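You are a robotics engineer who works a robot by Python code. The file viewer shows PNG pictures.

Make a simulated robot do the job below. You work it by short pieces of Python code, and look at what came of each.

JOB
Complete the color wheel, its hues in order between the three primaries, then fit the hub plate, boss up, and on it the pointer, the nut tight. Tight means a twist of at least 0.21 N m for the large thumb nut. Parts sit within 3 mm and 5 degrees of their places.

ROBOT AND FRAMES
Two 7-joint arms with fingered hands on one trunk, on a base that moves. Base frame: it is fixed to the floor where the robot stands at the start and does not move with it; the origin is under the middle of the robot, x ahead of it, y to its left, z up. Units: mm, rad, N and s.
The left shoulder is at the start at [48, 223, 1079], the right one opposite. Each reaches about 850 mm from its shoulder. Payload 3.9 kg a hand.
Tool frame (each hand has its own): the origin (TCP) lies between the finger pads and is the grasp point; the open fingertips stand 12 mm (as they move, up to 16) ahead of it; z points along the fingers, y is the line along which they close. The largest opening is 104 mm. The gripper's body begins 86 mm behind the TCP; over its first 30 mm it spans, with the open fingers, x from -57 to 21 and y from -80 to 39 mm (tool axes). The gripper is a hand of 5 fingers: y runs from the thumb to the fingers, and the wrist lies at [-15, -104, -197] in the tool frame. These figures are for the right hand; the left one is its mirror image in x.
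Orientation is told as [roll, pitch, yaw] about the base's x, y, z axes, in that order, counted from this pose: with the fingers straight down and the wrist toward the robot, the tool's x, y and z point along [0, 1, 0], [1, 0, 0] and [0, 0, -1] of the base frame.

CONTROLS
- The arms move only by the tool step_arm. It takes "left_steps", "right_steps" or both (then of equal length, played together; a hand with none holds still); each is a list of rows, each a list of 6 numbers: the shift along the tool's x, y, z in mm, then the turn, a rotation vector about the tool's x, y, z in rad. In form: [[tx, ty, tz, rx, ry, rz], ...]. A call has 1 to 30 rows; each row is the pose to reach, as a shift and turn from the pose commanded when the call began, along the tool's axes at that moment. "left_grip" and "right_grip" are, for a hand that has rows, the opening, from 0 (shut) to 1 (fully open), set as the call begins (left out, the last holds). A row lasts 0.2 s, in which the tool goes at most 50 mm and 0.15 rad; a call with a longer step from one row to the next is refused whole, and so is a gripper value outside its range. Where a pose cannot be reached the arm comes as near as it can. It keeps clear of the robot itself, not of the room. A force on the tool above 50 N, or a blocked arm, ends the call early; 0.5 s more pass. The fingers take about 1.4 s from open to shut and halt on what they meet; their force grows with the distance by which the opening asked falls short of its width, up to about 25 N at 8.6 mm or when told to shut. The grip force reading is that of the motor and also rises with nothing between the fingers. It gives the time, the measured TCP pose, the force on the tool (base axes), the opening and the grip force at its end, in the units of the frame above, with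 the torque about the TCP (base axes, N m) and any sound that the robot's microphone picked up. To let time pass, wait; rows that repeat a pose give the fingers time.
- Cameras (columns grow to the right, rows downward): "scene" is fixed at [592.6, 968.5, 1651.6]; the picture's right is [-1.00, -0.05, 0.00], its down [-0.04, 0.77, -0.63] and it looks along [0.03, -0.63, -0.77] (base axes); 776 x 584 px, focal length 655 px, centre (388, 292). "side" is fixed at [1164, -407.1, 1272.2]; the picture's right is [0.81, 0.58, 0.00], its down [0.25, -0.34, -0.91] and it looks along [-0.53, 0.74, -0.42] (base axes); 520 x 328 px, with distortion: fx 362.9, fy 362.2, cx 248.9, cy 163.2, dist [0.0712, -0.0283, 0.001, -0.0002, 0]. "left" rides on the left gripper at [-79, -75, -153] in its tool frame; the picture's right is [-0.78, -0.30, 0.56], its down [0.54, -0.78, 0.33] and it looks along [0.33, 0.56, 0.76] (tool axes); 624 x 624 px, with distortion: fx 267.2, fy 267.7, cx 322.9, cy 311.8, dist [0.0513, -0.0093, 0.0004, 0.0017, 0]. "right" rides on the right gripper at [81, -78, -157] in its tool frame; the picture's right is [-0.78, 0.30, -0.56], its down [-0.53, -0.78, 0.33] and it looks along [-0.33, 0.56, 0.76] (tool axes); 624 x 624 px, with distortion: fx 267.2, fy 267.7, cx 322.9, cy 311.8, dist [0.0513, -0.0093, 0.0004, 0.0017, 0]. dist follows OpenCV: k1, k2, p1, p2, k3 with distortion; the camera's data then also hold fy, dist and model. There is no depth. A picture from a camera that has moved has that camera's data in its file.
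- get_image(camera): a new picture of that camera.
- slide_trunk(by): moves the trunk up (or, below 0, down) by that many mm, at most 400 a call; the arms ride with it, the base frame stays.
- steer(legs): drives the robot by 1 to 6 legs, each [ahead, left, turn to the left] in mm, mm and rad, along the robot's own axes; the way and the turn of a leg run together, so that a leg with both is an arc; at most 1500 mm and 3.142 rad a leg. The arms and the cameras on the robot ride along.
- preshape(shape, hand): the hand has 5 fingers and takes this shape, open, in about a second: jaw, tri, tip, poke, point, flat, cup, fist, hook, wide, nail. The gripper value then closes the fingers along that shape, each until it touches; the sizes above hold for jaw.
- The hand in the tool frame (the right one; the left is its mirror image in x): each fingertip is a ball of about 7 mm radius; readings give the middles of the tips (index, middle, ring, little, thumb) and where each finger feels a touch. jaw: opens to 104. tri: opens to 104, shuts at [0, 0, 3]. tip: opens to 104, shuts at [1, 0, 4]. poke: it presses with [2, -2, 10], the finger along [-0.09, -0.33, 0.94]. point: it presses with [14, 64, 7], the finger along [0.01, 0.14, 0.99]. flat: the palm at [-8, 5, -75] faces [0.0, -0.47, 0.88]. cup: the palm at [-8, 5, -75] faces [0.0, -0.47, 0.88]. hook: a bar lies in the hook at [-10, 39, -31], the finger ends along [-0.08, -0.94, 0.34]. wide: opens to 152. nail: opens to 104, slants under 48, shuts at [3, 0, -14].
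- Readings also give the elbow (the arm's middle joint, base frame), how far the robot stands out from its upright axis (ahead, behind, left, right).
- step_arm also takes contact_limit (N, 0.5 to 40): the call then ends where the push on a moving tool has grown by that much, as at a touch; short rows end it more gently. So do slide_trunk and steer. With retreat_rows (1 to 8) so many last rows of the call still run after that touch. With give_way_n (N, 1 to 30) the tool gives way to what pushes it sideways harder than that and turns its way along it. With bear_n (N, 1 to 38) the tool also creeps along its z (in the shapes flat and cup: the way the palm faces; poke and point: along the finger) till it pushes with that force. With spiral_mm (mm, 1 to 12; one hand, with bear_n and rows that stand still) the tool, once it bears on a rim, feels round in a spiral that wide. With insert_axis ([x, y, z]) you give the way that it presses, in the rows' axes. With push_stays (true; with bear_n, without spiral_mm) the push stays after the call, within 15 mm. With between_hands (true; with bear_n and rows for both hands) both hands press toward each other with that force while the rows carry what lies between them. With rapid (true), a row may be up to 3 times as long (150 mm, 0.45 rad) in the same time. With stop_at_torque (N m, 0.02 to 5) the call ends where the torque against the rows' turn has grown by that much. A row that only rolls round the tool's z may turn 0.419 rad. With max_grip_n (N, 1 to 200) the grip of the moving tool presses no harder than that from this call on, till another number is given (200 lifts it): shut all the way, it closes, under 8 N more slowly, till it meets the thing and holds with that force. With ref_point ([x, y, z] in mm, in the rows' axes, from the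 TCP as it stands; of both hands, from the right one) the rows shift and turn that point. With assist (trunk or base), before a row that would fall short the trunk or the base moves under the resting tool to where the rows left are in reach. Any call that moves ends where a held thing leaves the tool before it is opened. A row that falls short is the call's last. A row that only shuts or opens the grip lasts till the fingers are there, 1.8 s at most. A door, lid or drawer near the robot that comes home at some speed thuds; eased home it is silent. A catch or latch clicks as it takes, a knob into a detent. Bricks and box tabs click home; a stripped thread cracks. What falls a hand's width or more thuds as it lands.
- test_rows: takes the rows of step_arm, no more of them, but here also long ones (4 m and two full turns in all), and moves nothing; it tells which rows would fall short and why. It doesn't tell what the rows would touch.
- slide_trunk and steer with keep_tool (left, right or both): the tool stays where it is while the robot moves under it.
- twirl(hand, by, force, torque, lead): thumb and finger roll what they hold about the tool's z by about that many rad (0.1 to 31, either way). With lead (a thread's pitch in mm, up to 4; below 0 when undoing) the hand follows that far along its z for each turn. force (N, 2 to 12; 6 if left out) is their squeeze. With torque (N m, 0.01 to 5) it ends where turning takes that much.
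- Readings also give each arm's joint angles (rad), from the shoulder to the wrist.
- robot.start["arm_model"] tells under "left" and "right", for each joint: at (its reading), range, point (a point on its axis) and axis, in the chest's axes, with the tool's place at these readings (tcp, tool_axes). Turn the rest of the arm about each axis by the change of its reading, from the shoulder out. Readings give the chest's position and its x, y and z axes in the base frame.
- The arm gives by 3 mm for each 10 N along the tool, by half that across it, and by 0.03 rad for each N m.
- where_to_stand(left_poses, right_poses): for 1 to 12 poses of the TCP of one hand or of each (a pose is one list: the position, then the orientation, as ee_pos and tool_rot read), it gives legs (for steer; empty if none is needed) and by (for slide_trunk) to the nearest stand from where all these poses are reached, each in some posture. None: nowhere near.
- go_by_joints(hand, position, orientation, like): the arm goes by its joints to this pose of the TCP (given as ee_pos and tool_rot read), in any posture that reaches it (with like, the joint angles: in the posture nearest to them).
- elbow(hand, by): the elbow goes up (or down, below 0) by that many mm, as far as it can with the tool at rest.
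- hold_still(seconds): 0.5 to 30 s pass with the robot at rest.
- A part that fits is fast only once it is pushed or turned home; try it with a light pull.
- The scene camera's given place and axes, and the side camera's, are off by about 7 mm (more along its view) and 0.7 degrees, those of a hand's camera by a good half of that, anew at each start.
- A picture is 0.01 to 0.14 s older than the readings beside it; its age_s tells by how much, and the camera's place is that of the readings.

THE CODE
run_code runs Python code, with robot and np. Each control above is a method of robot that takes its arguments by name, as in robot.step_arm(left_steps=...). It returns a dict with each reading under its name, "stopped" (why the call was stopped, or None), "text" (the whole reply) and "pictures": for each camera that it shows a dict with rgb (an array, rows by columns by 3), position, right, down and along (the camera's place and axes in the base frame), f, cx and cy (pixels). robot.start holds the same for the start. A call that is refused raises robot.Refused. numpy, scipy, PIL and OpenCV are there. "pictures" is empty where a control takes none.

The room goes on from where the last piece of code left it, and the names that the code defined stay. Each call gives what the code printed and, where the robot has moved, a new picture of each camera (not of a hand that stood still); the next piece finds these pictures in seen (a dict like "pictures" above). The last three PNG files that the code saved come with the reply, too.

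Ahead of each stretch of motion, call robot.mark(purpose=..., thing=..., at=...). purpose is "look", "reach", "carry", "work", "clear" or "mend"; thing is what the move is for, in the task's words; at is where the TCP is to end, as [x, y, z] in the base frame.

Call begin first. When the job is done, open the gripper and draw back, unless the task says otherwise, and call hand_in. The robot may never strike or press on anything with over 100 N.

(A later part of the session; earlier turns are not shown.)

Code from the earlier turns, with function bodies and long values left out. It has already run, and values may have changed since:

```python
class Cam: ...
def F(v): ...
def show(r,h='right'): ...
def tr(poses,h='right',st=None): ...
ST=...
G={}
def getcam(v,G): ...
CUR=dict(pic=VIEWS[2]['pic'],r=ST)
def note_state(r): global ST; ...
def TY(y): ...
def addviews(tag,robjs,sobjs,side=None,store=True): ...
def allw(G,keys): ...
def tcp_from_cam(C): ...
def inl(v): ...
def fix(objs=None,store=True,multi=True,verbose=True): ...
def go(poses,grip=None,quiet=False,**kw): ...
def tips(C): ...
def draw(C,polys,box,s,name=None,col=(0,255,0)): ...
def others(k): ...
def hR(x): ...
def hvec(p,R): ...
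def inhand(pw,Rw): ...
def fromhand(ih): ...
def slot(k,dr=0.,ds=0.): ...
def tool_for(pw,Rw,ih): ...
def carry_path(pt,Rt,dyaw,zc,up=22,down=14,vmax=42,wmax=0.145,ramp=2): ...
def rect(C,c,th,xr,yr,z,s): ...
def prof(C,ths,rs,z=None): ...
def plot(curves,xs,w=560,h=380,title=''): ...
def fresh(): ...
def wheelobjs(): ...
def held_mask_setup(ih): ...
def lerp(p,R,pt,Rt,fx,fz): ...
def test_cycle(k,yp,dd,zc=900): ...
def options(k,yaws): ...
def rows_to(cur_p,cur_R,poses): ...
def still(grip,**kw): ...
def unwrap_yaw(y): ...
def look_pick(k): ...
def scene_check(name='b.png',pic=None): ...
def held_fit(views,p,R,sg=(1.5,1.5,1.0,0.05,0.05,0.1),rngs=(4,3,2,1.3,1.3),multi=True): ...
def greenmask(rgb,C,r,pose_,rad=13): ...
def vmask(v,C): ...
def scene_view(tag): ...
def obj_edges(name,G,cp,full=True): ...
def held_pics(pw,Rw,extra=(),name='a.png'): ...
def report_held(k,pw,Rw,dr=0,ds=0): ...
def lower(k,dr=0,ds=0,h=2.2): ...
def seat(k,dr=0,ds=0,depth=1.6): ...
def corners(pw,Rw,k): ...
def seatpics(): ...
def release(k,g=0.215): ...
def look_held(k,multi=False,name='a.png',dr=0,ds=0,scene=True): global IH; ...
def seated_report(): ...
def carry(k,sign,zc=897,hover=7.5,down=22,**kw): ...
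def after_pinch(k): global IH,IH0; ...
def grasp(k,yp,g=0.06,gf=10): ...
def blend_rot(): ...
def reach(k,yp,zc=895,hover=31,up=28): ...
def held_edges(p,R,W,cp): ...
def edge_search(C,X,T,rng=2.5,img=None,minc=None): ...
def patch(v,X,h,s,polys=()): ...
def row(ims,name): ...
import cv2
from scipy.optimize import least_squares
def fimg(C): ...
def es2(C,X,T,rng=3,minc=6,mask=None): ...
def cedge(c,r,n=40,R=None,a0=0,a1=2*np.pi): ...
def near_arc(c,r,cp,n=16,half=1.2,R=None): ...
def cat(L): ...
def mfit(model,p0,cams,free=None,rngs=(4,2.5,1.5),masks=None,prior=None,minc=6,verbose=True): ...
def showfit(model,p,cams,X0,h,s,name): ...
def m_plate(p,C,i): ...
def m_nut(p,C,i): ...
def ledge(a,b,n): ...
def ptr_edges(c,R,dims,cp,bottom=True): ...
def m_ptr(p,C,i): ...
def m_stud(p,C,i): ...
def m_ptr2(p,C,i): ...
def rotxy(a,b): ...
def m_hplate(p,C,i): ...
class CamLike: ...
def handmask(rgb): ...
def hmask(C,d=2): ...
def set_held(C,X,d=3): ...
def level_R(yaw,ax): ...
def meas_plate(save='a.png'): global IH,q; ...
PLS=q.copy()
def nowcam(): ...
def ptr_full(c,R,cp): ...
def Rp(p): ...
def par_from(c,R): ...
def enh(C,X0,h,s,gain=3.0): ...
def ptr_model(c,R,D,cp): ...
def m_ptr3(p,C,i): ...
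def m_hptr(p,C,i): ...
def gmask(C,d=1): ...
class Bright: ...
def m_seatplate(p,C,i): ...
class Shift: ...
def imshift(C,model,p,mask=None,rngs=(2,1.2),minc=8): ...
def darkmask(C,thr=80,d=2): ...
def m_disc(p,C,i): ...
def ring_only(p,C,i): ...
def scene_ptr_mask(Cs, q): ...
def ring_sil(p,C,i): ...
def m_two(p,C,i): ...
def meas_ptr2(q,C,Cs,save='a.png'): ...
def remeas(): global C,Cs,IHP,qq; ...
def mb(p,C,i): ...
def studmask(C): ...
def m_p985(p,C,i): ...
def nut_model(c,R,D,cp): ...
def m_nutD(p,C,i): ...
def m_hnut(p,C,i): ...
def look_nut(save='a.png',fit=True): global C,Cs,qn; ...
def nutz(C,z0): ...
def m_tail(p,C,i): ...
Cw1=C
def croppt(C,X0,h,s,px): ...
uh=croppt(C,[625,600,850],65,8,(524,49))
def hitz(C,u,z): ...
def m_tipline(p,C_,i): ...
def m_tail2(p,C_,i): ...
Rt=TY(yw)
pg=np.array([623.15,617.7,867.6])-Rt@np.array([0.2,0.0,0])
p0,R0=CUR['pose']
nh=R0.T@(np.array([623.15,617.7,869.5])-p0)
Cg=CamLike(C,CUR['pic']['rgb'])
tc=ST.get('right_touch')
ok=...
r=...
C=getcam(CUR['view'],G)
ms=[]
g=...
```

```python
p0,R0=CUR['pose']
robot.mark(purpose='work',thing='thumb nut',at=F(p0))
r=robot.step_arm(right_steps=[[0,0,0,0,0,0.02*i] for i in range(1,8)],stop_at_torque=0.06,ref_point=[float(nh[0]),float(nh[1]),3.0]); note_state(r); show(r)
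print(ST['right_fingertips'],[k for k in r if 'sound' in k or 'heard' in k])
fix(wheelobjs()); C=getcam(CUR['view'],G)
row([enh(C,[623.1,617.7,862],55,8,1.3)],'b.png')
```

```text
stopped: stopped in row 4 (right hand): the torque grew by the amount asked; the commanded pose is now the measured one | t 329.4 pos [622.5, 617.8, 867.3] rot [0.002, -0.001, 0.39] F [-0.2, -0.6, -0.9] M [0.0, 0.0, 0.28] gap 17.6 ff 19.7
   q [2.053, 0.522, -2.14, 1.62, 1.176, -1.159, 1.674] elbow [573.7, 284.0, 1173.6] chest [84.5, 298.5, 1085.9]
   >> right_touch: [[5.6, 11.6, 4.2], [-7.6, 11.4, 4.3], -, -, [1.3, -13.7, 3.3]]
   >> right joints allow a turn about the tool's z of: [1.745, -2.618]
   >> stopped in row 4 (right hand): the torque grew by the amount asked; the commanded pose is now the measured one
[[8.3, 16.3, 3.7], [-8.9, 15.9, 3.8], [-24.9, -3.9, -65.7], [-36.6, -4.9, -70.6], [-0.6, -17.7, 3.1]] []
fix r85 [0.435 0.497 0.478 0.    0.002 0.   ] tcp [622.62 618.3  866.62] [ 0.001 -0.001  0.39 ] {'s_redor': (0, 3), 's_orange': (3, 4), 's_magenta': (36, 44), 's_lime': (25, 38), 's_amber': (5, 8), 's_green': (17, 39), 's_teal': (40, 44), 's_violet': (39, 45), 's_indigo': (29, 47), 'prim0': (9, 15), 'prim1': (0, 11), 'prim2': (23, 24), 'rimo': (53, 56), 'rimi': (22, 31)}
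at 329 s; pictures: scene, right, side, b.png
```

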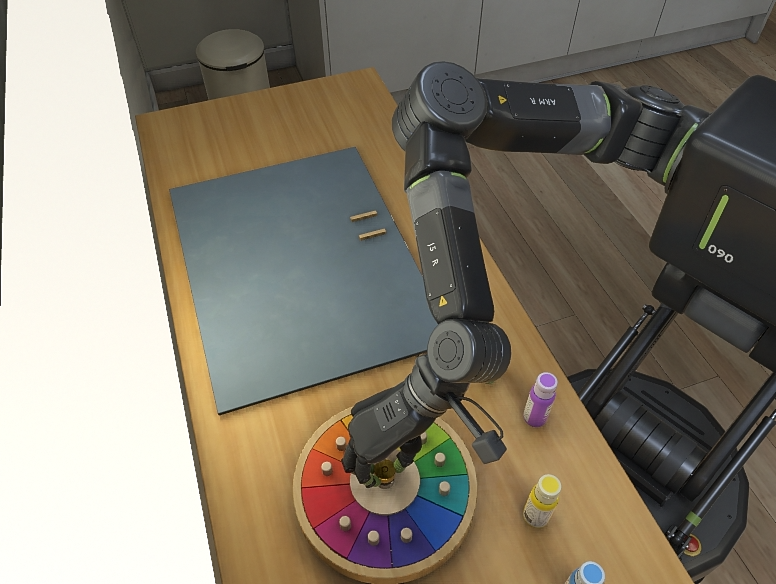

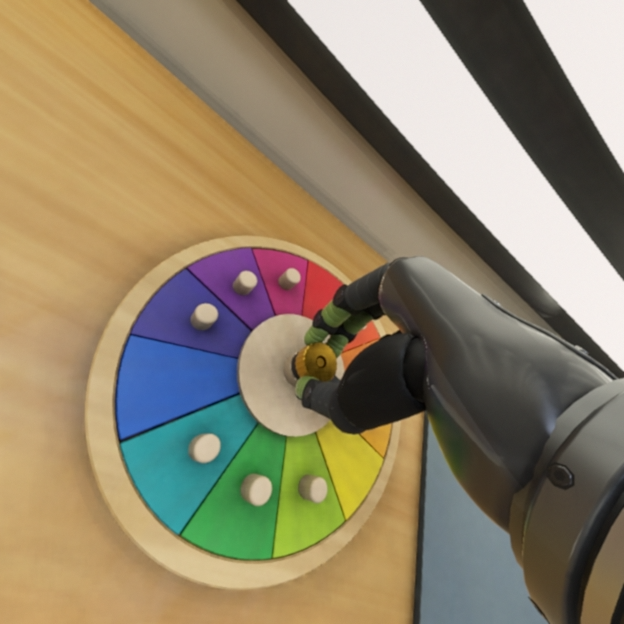

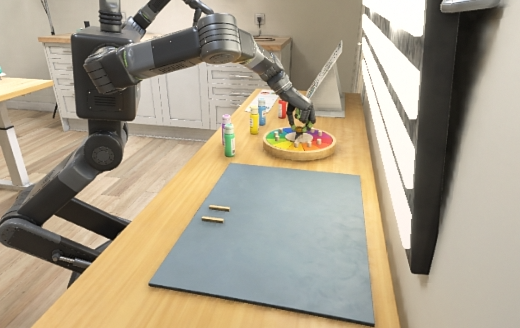

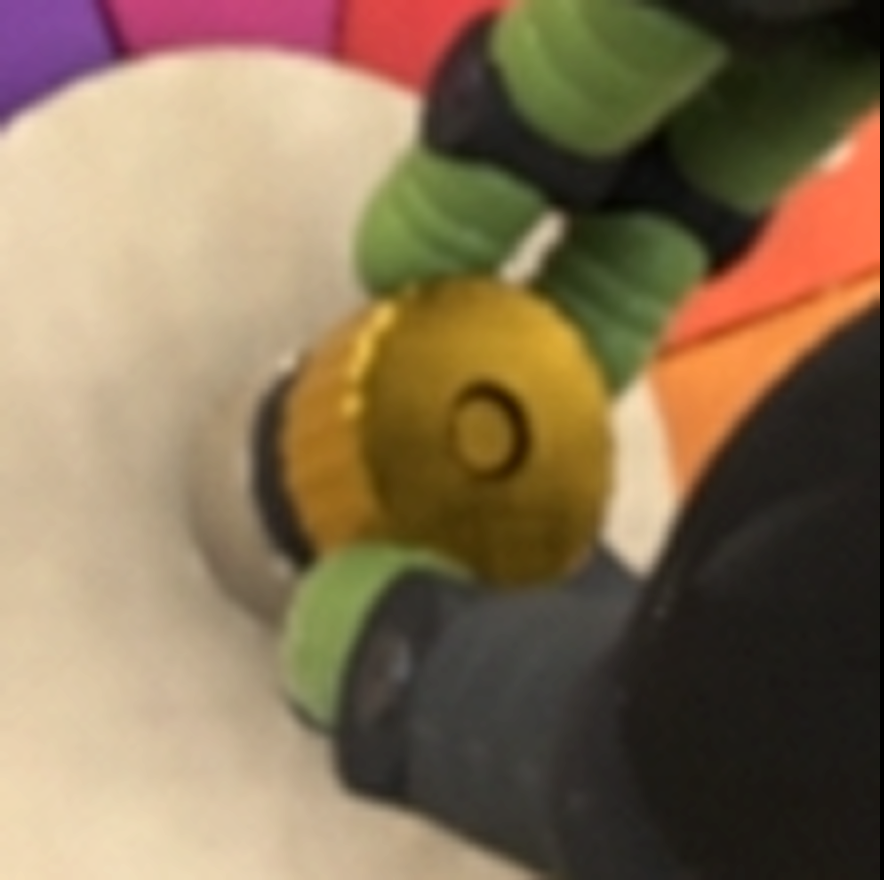

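```python
p0,R0=CUR['pose']
pt=np.array([640.,440.,1000.]); yw=np.radians(15); Rt=TY(yw)
robot.mark(purpose='clear',thing='thumb nut',at=F(pt))
r=still(0.42); show(r)
blend_rot(); p0,R0=CUR['pose']
fx=[0,0,0.05,0.2,0.4,0.6,0.8,0.94,1]; fz=[0.09,0.27,0.48,0.66,0.8,0.9,0.96,0.99,1]
P=lerp(p0,R0,pt,Rt,fx,fz)
t=tr(P); print(t)
if 'every row is in reach' in str(t):
    r=go(P,grip=0.7,max_grip_n=200)
    scene_check('c.png')
    scp=robot.get_image(camera='scene')['pictures']['scene']; Cs=Cam(scp,G['cam_scene'])
    Cd=Cam(robot.get_image(camera='side')['pictures']['side'],G['cam_side'])
    fix(wheelobjs()); C=getcam(CUR['view'],G)
    row([enh(C,[623.1,617.7,845],110,4,1.0),enh(Cd,[623,617,845],44,10,1.0)],'a.png')
```

```text
stopped: None | t 331.1 pos [622.4, 617.9, 867.3] rot [0.001, -0.002, 0.383] F [-0.7, 0.7, 0.6] M [-0.03, 0.0, -0.03] gap 42.1 ff 0.0
   q [2.053, 0.518, -2.14, 1.616, 1.178, -1.164, 1.681] elbow [571.0, 284.7, 1174.6] chest [84.4, 298.6, 1085.9]
   >> left_mean force: [-0.01, -0.21, -0.11]
   >> right_mean force: [0.09, 0.28, 0.04]
   >> right joints allow a turn about the tool's z of: [1.745, -2.618]
every row is in reach
stopped: None | t 333.9 pos [639.9, 439.7, 999.3] rot [0.007, -0.001, 0.264] F [-0.7, 0.7, 0.2] M [-0.02, 0.01, 0.04] gap 75.4 ff 0.1
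   q [2.475, 1.031, -2.136, 2.037, 1.314, -1.456, 1.51] elbow [569.5, 91.6, 1205.8] chest [83.2, 296.5, 1086.7]
   >> right joints allow a turn about the tool's z of: [2.094, -3.84]
wheel shift [-0.081  0.091  0.     0.004] {'prim0': (23, 25), 'prim1': (12, 23), 'prim2': (22, 24), 'rimo': (60, 71), 'rimi': (33, 48)}
   redor [ 1.17 -0.76] -0.56 (42, 50)
   orange [1.34 0.02] 0.66 (45, 50)
   magenta [ 0.6  -0.15] 0.25 (37, 50)
   lime [0.8  0.86] 0.16 (31, 50)
   amber [-0.07 -0.19] -1.25 (43, 53)
   green [0.62 1.02] 0.79 (46, 52)
   teal [1.09 0.69] -0.02 (52, 52)
   violet [ 1.04 -0.01] -0.55 (42, 50)
   indigo [0.8  0.88] -0.28 (43, 51)
fix r86 [ 1.039 -0.49   2.673 -0.001 -0.005 -0.002] tcp [642.28 439.86 997.9 ] [0.01  0.002 0.267] {'s_redor': (36, 48), 's_orange': (35, 52), 's_magenta': (37, 46), 's_lime': (38, 47), 's_amber': (37, 53), 's_green': (22, 36), 's_teal': (9, 9), 's_violet': (23, 34), 's_indigo': (7, 9), 'prim0': (11, 24), 'prim1': (8, 22), 'prim2': (4, 5), 'rimo': (43, 47), 'rimi': (16, 32)}
at 334 s; pictures: scene, right, side, c.png, a.png
```

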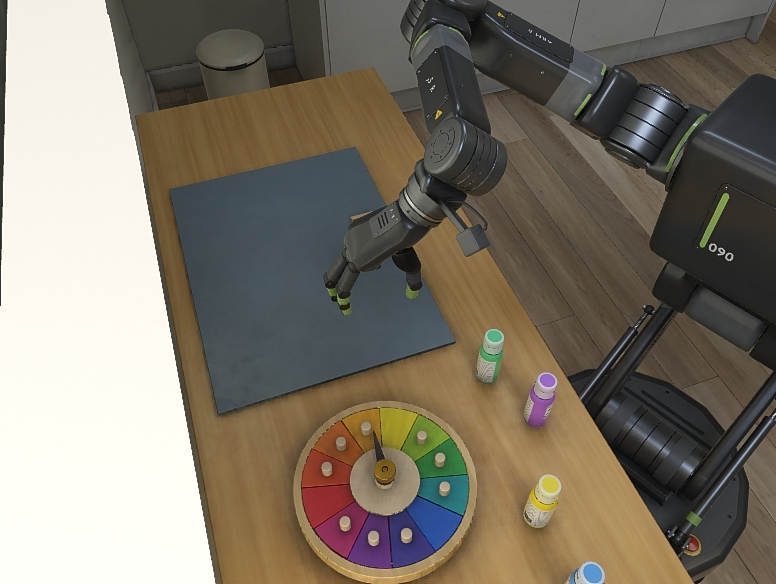

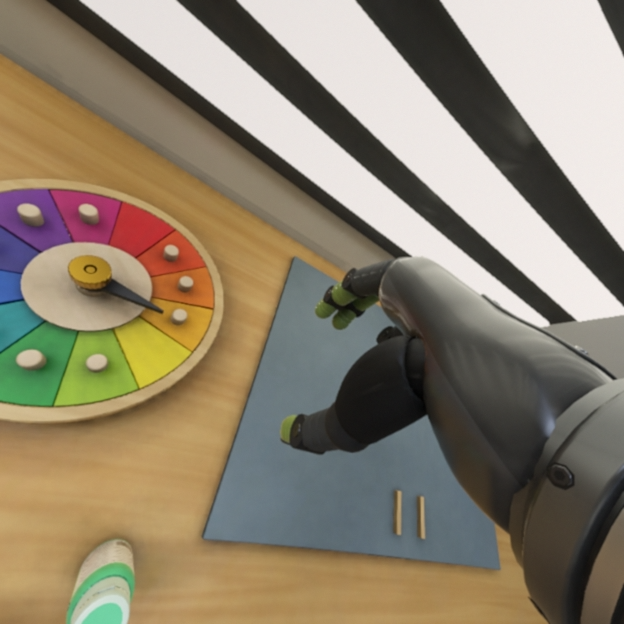

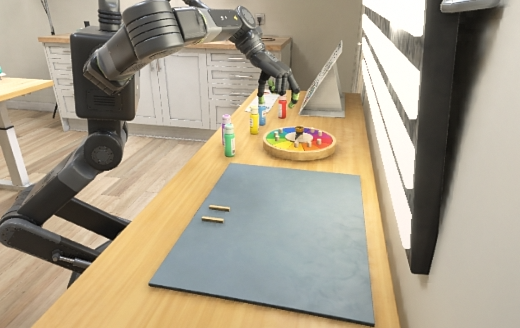

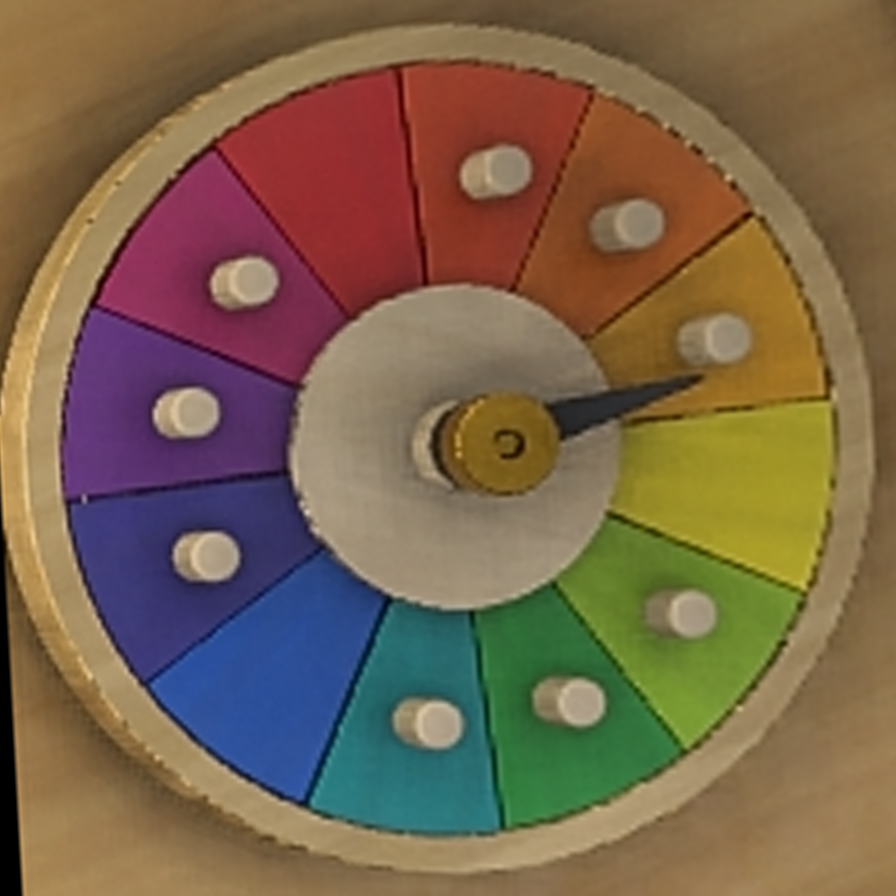

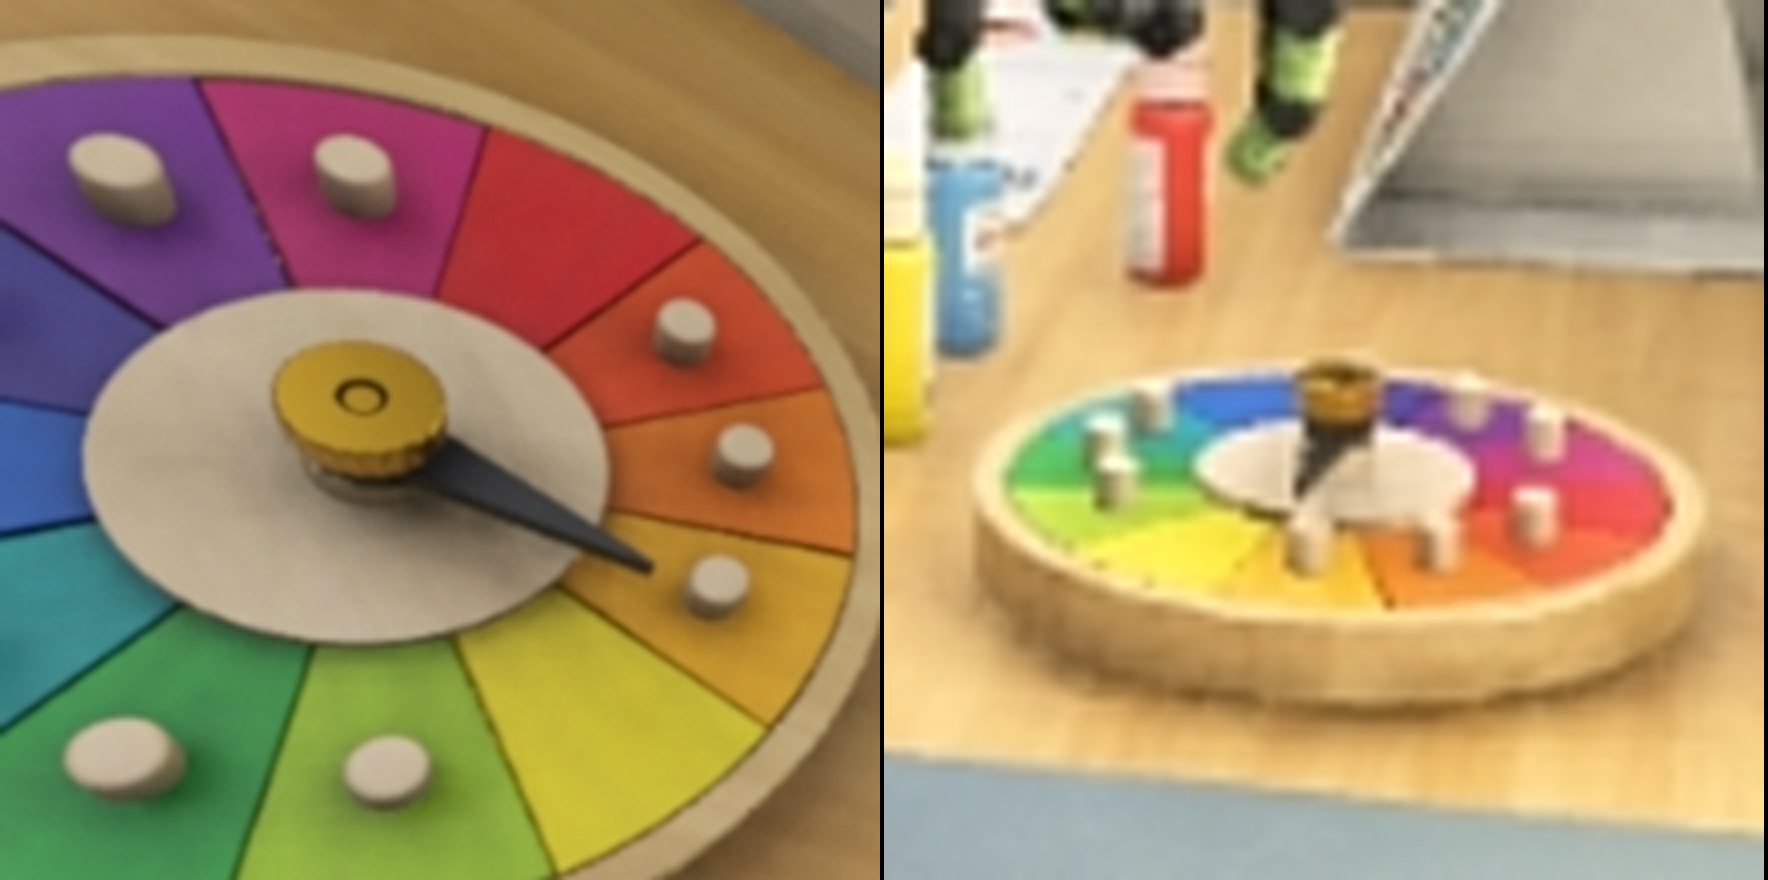

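```python
u2=croppt(C,[623.1,617.7,845],110,4,(652,567))
def resid(X): 
    X=np.array([X]); return np.r_[C.proj(X)[0]-u2,Cw1.proj(X)[0]-uh,(Cs.proj(X)[0]-[372.7,430.7])*1.0]
s=least_squares(resid,[642,558,855]); print('tip',np.round(s.x,1),'res',np.round(s.fun,2),'tilt deg',round(np.degrees(np.arctan2(s.x[2]-855.5,63)),1))
d,n=imshift(C,m_disc,PLS,mask=darkmask(C,70)); print('plate shift px',d,n)
st=robot.start['pictures']
row([st['scene']['rgb'],scp['rgb']],'a.png')
sdp=robot.get_image(camera='side')['pictures']['side']
row([cv2.resize(st['side']['rgb'],None,fx=1.7,fy=1.7),cv2.resize(sdp['rgb'],None,fx=1.7,fy=1.7)],'b.png')
```

```text
tip [642.3 556.8 853.8] res [ 0.09 -0.11 -0.1   0.09  0.27 -0.19] tilt deg -1.5
plate shift px [ 0.503 -0.019] 116
at 334 s; pictures: a.png, b.png
```

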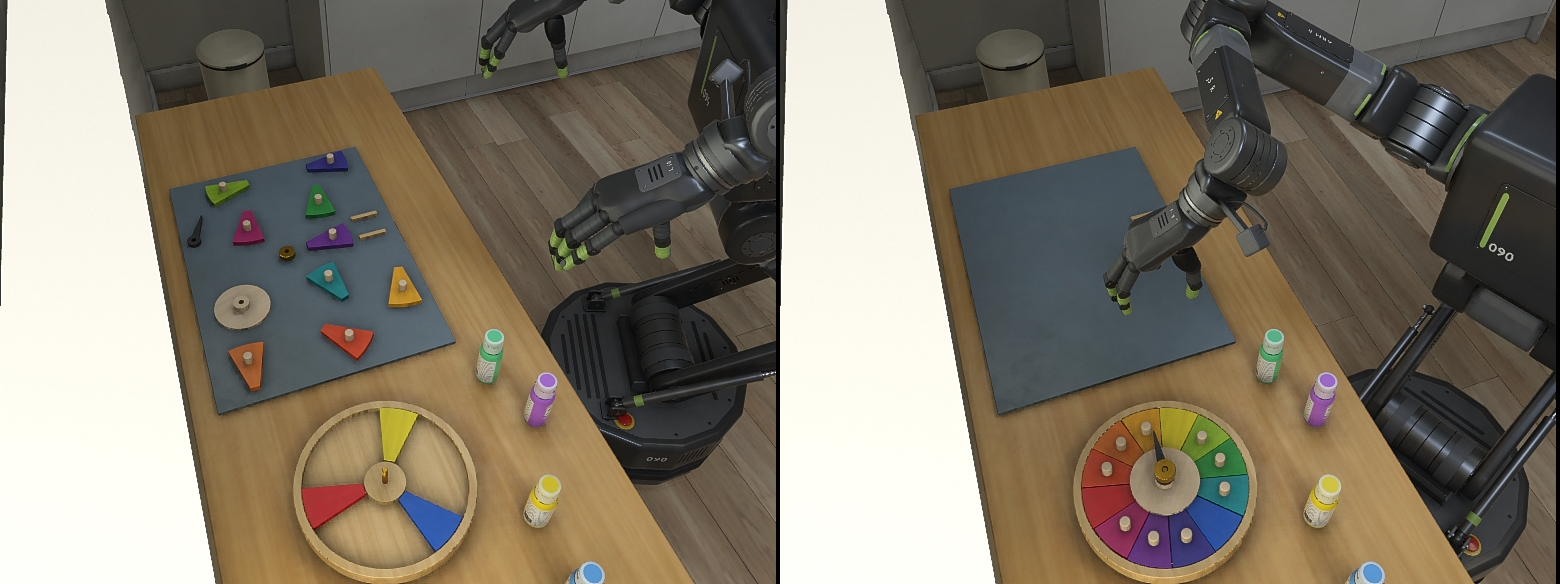

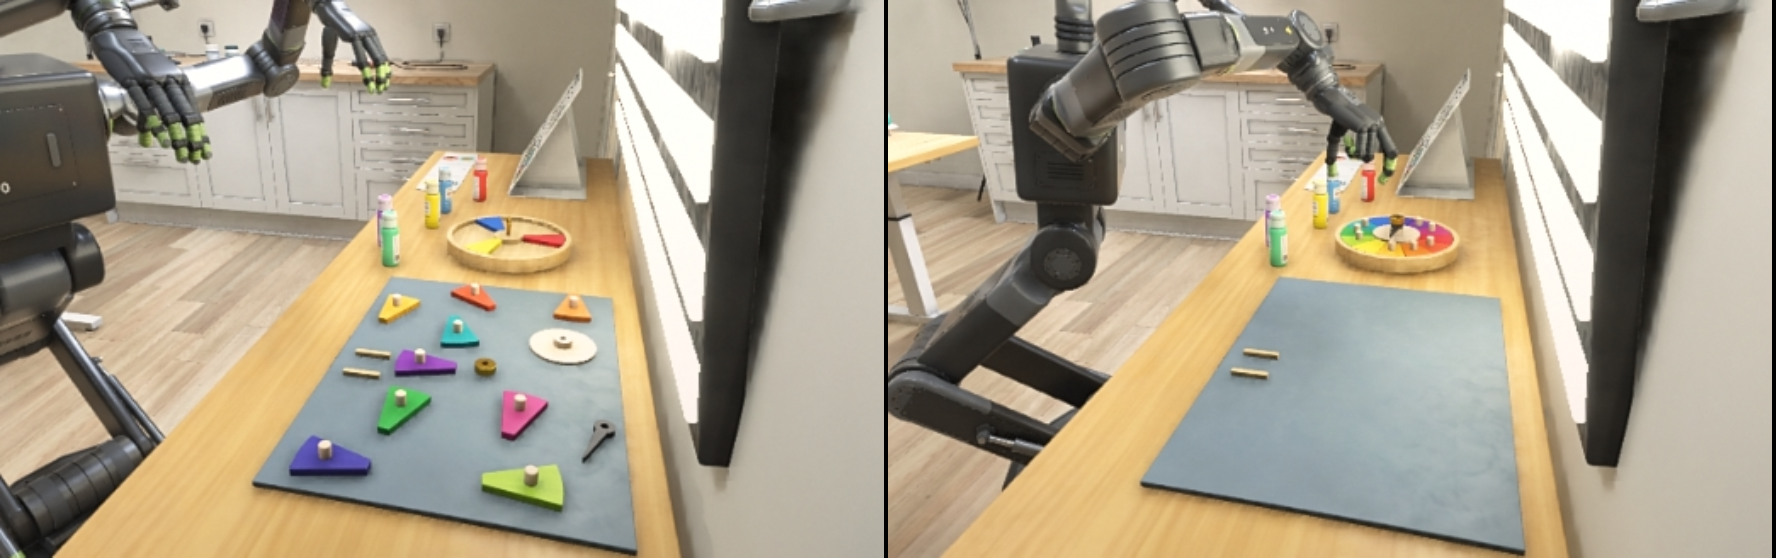

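Request:
hand_in()

```text
Handed in.
```

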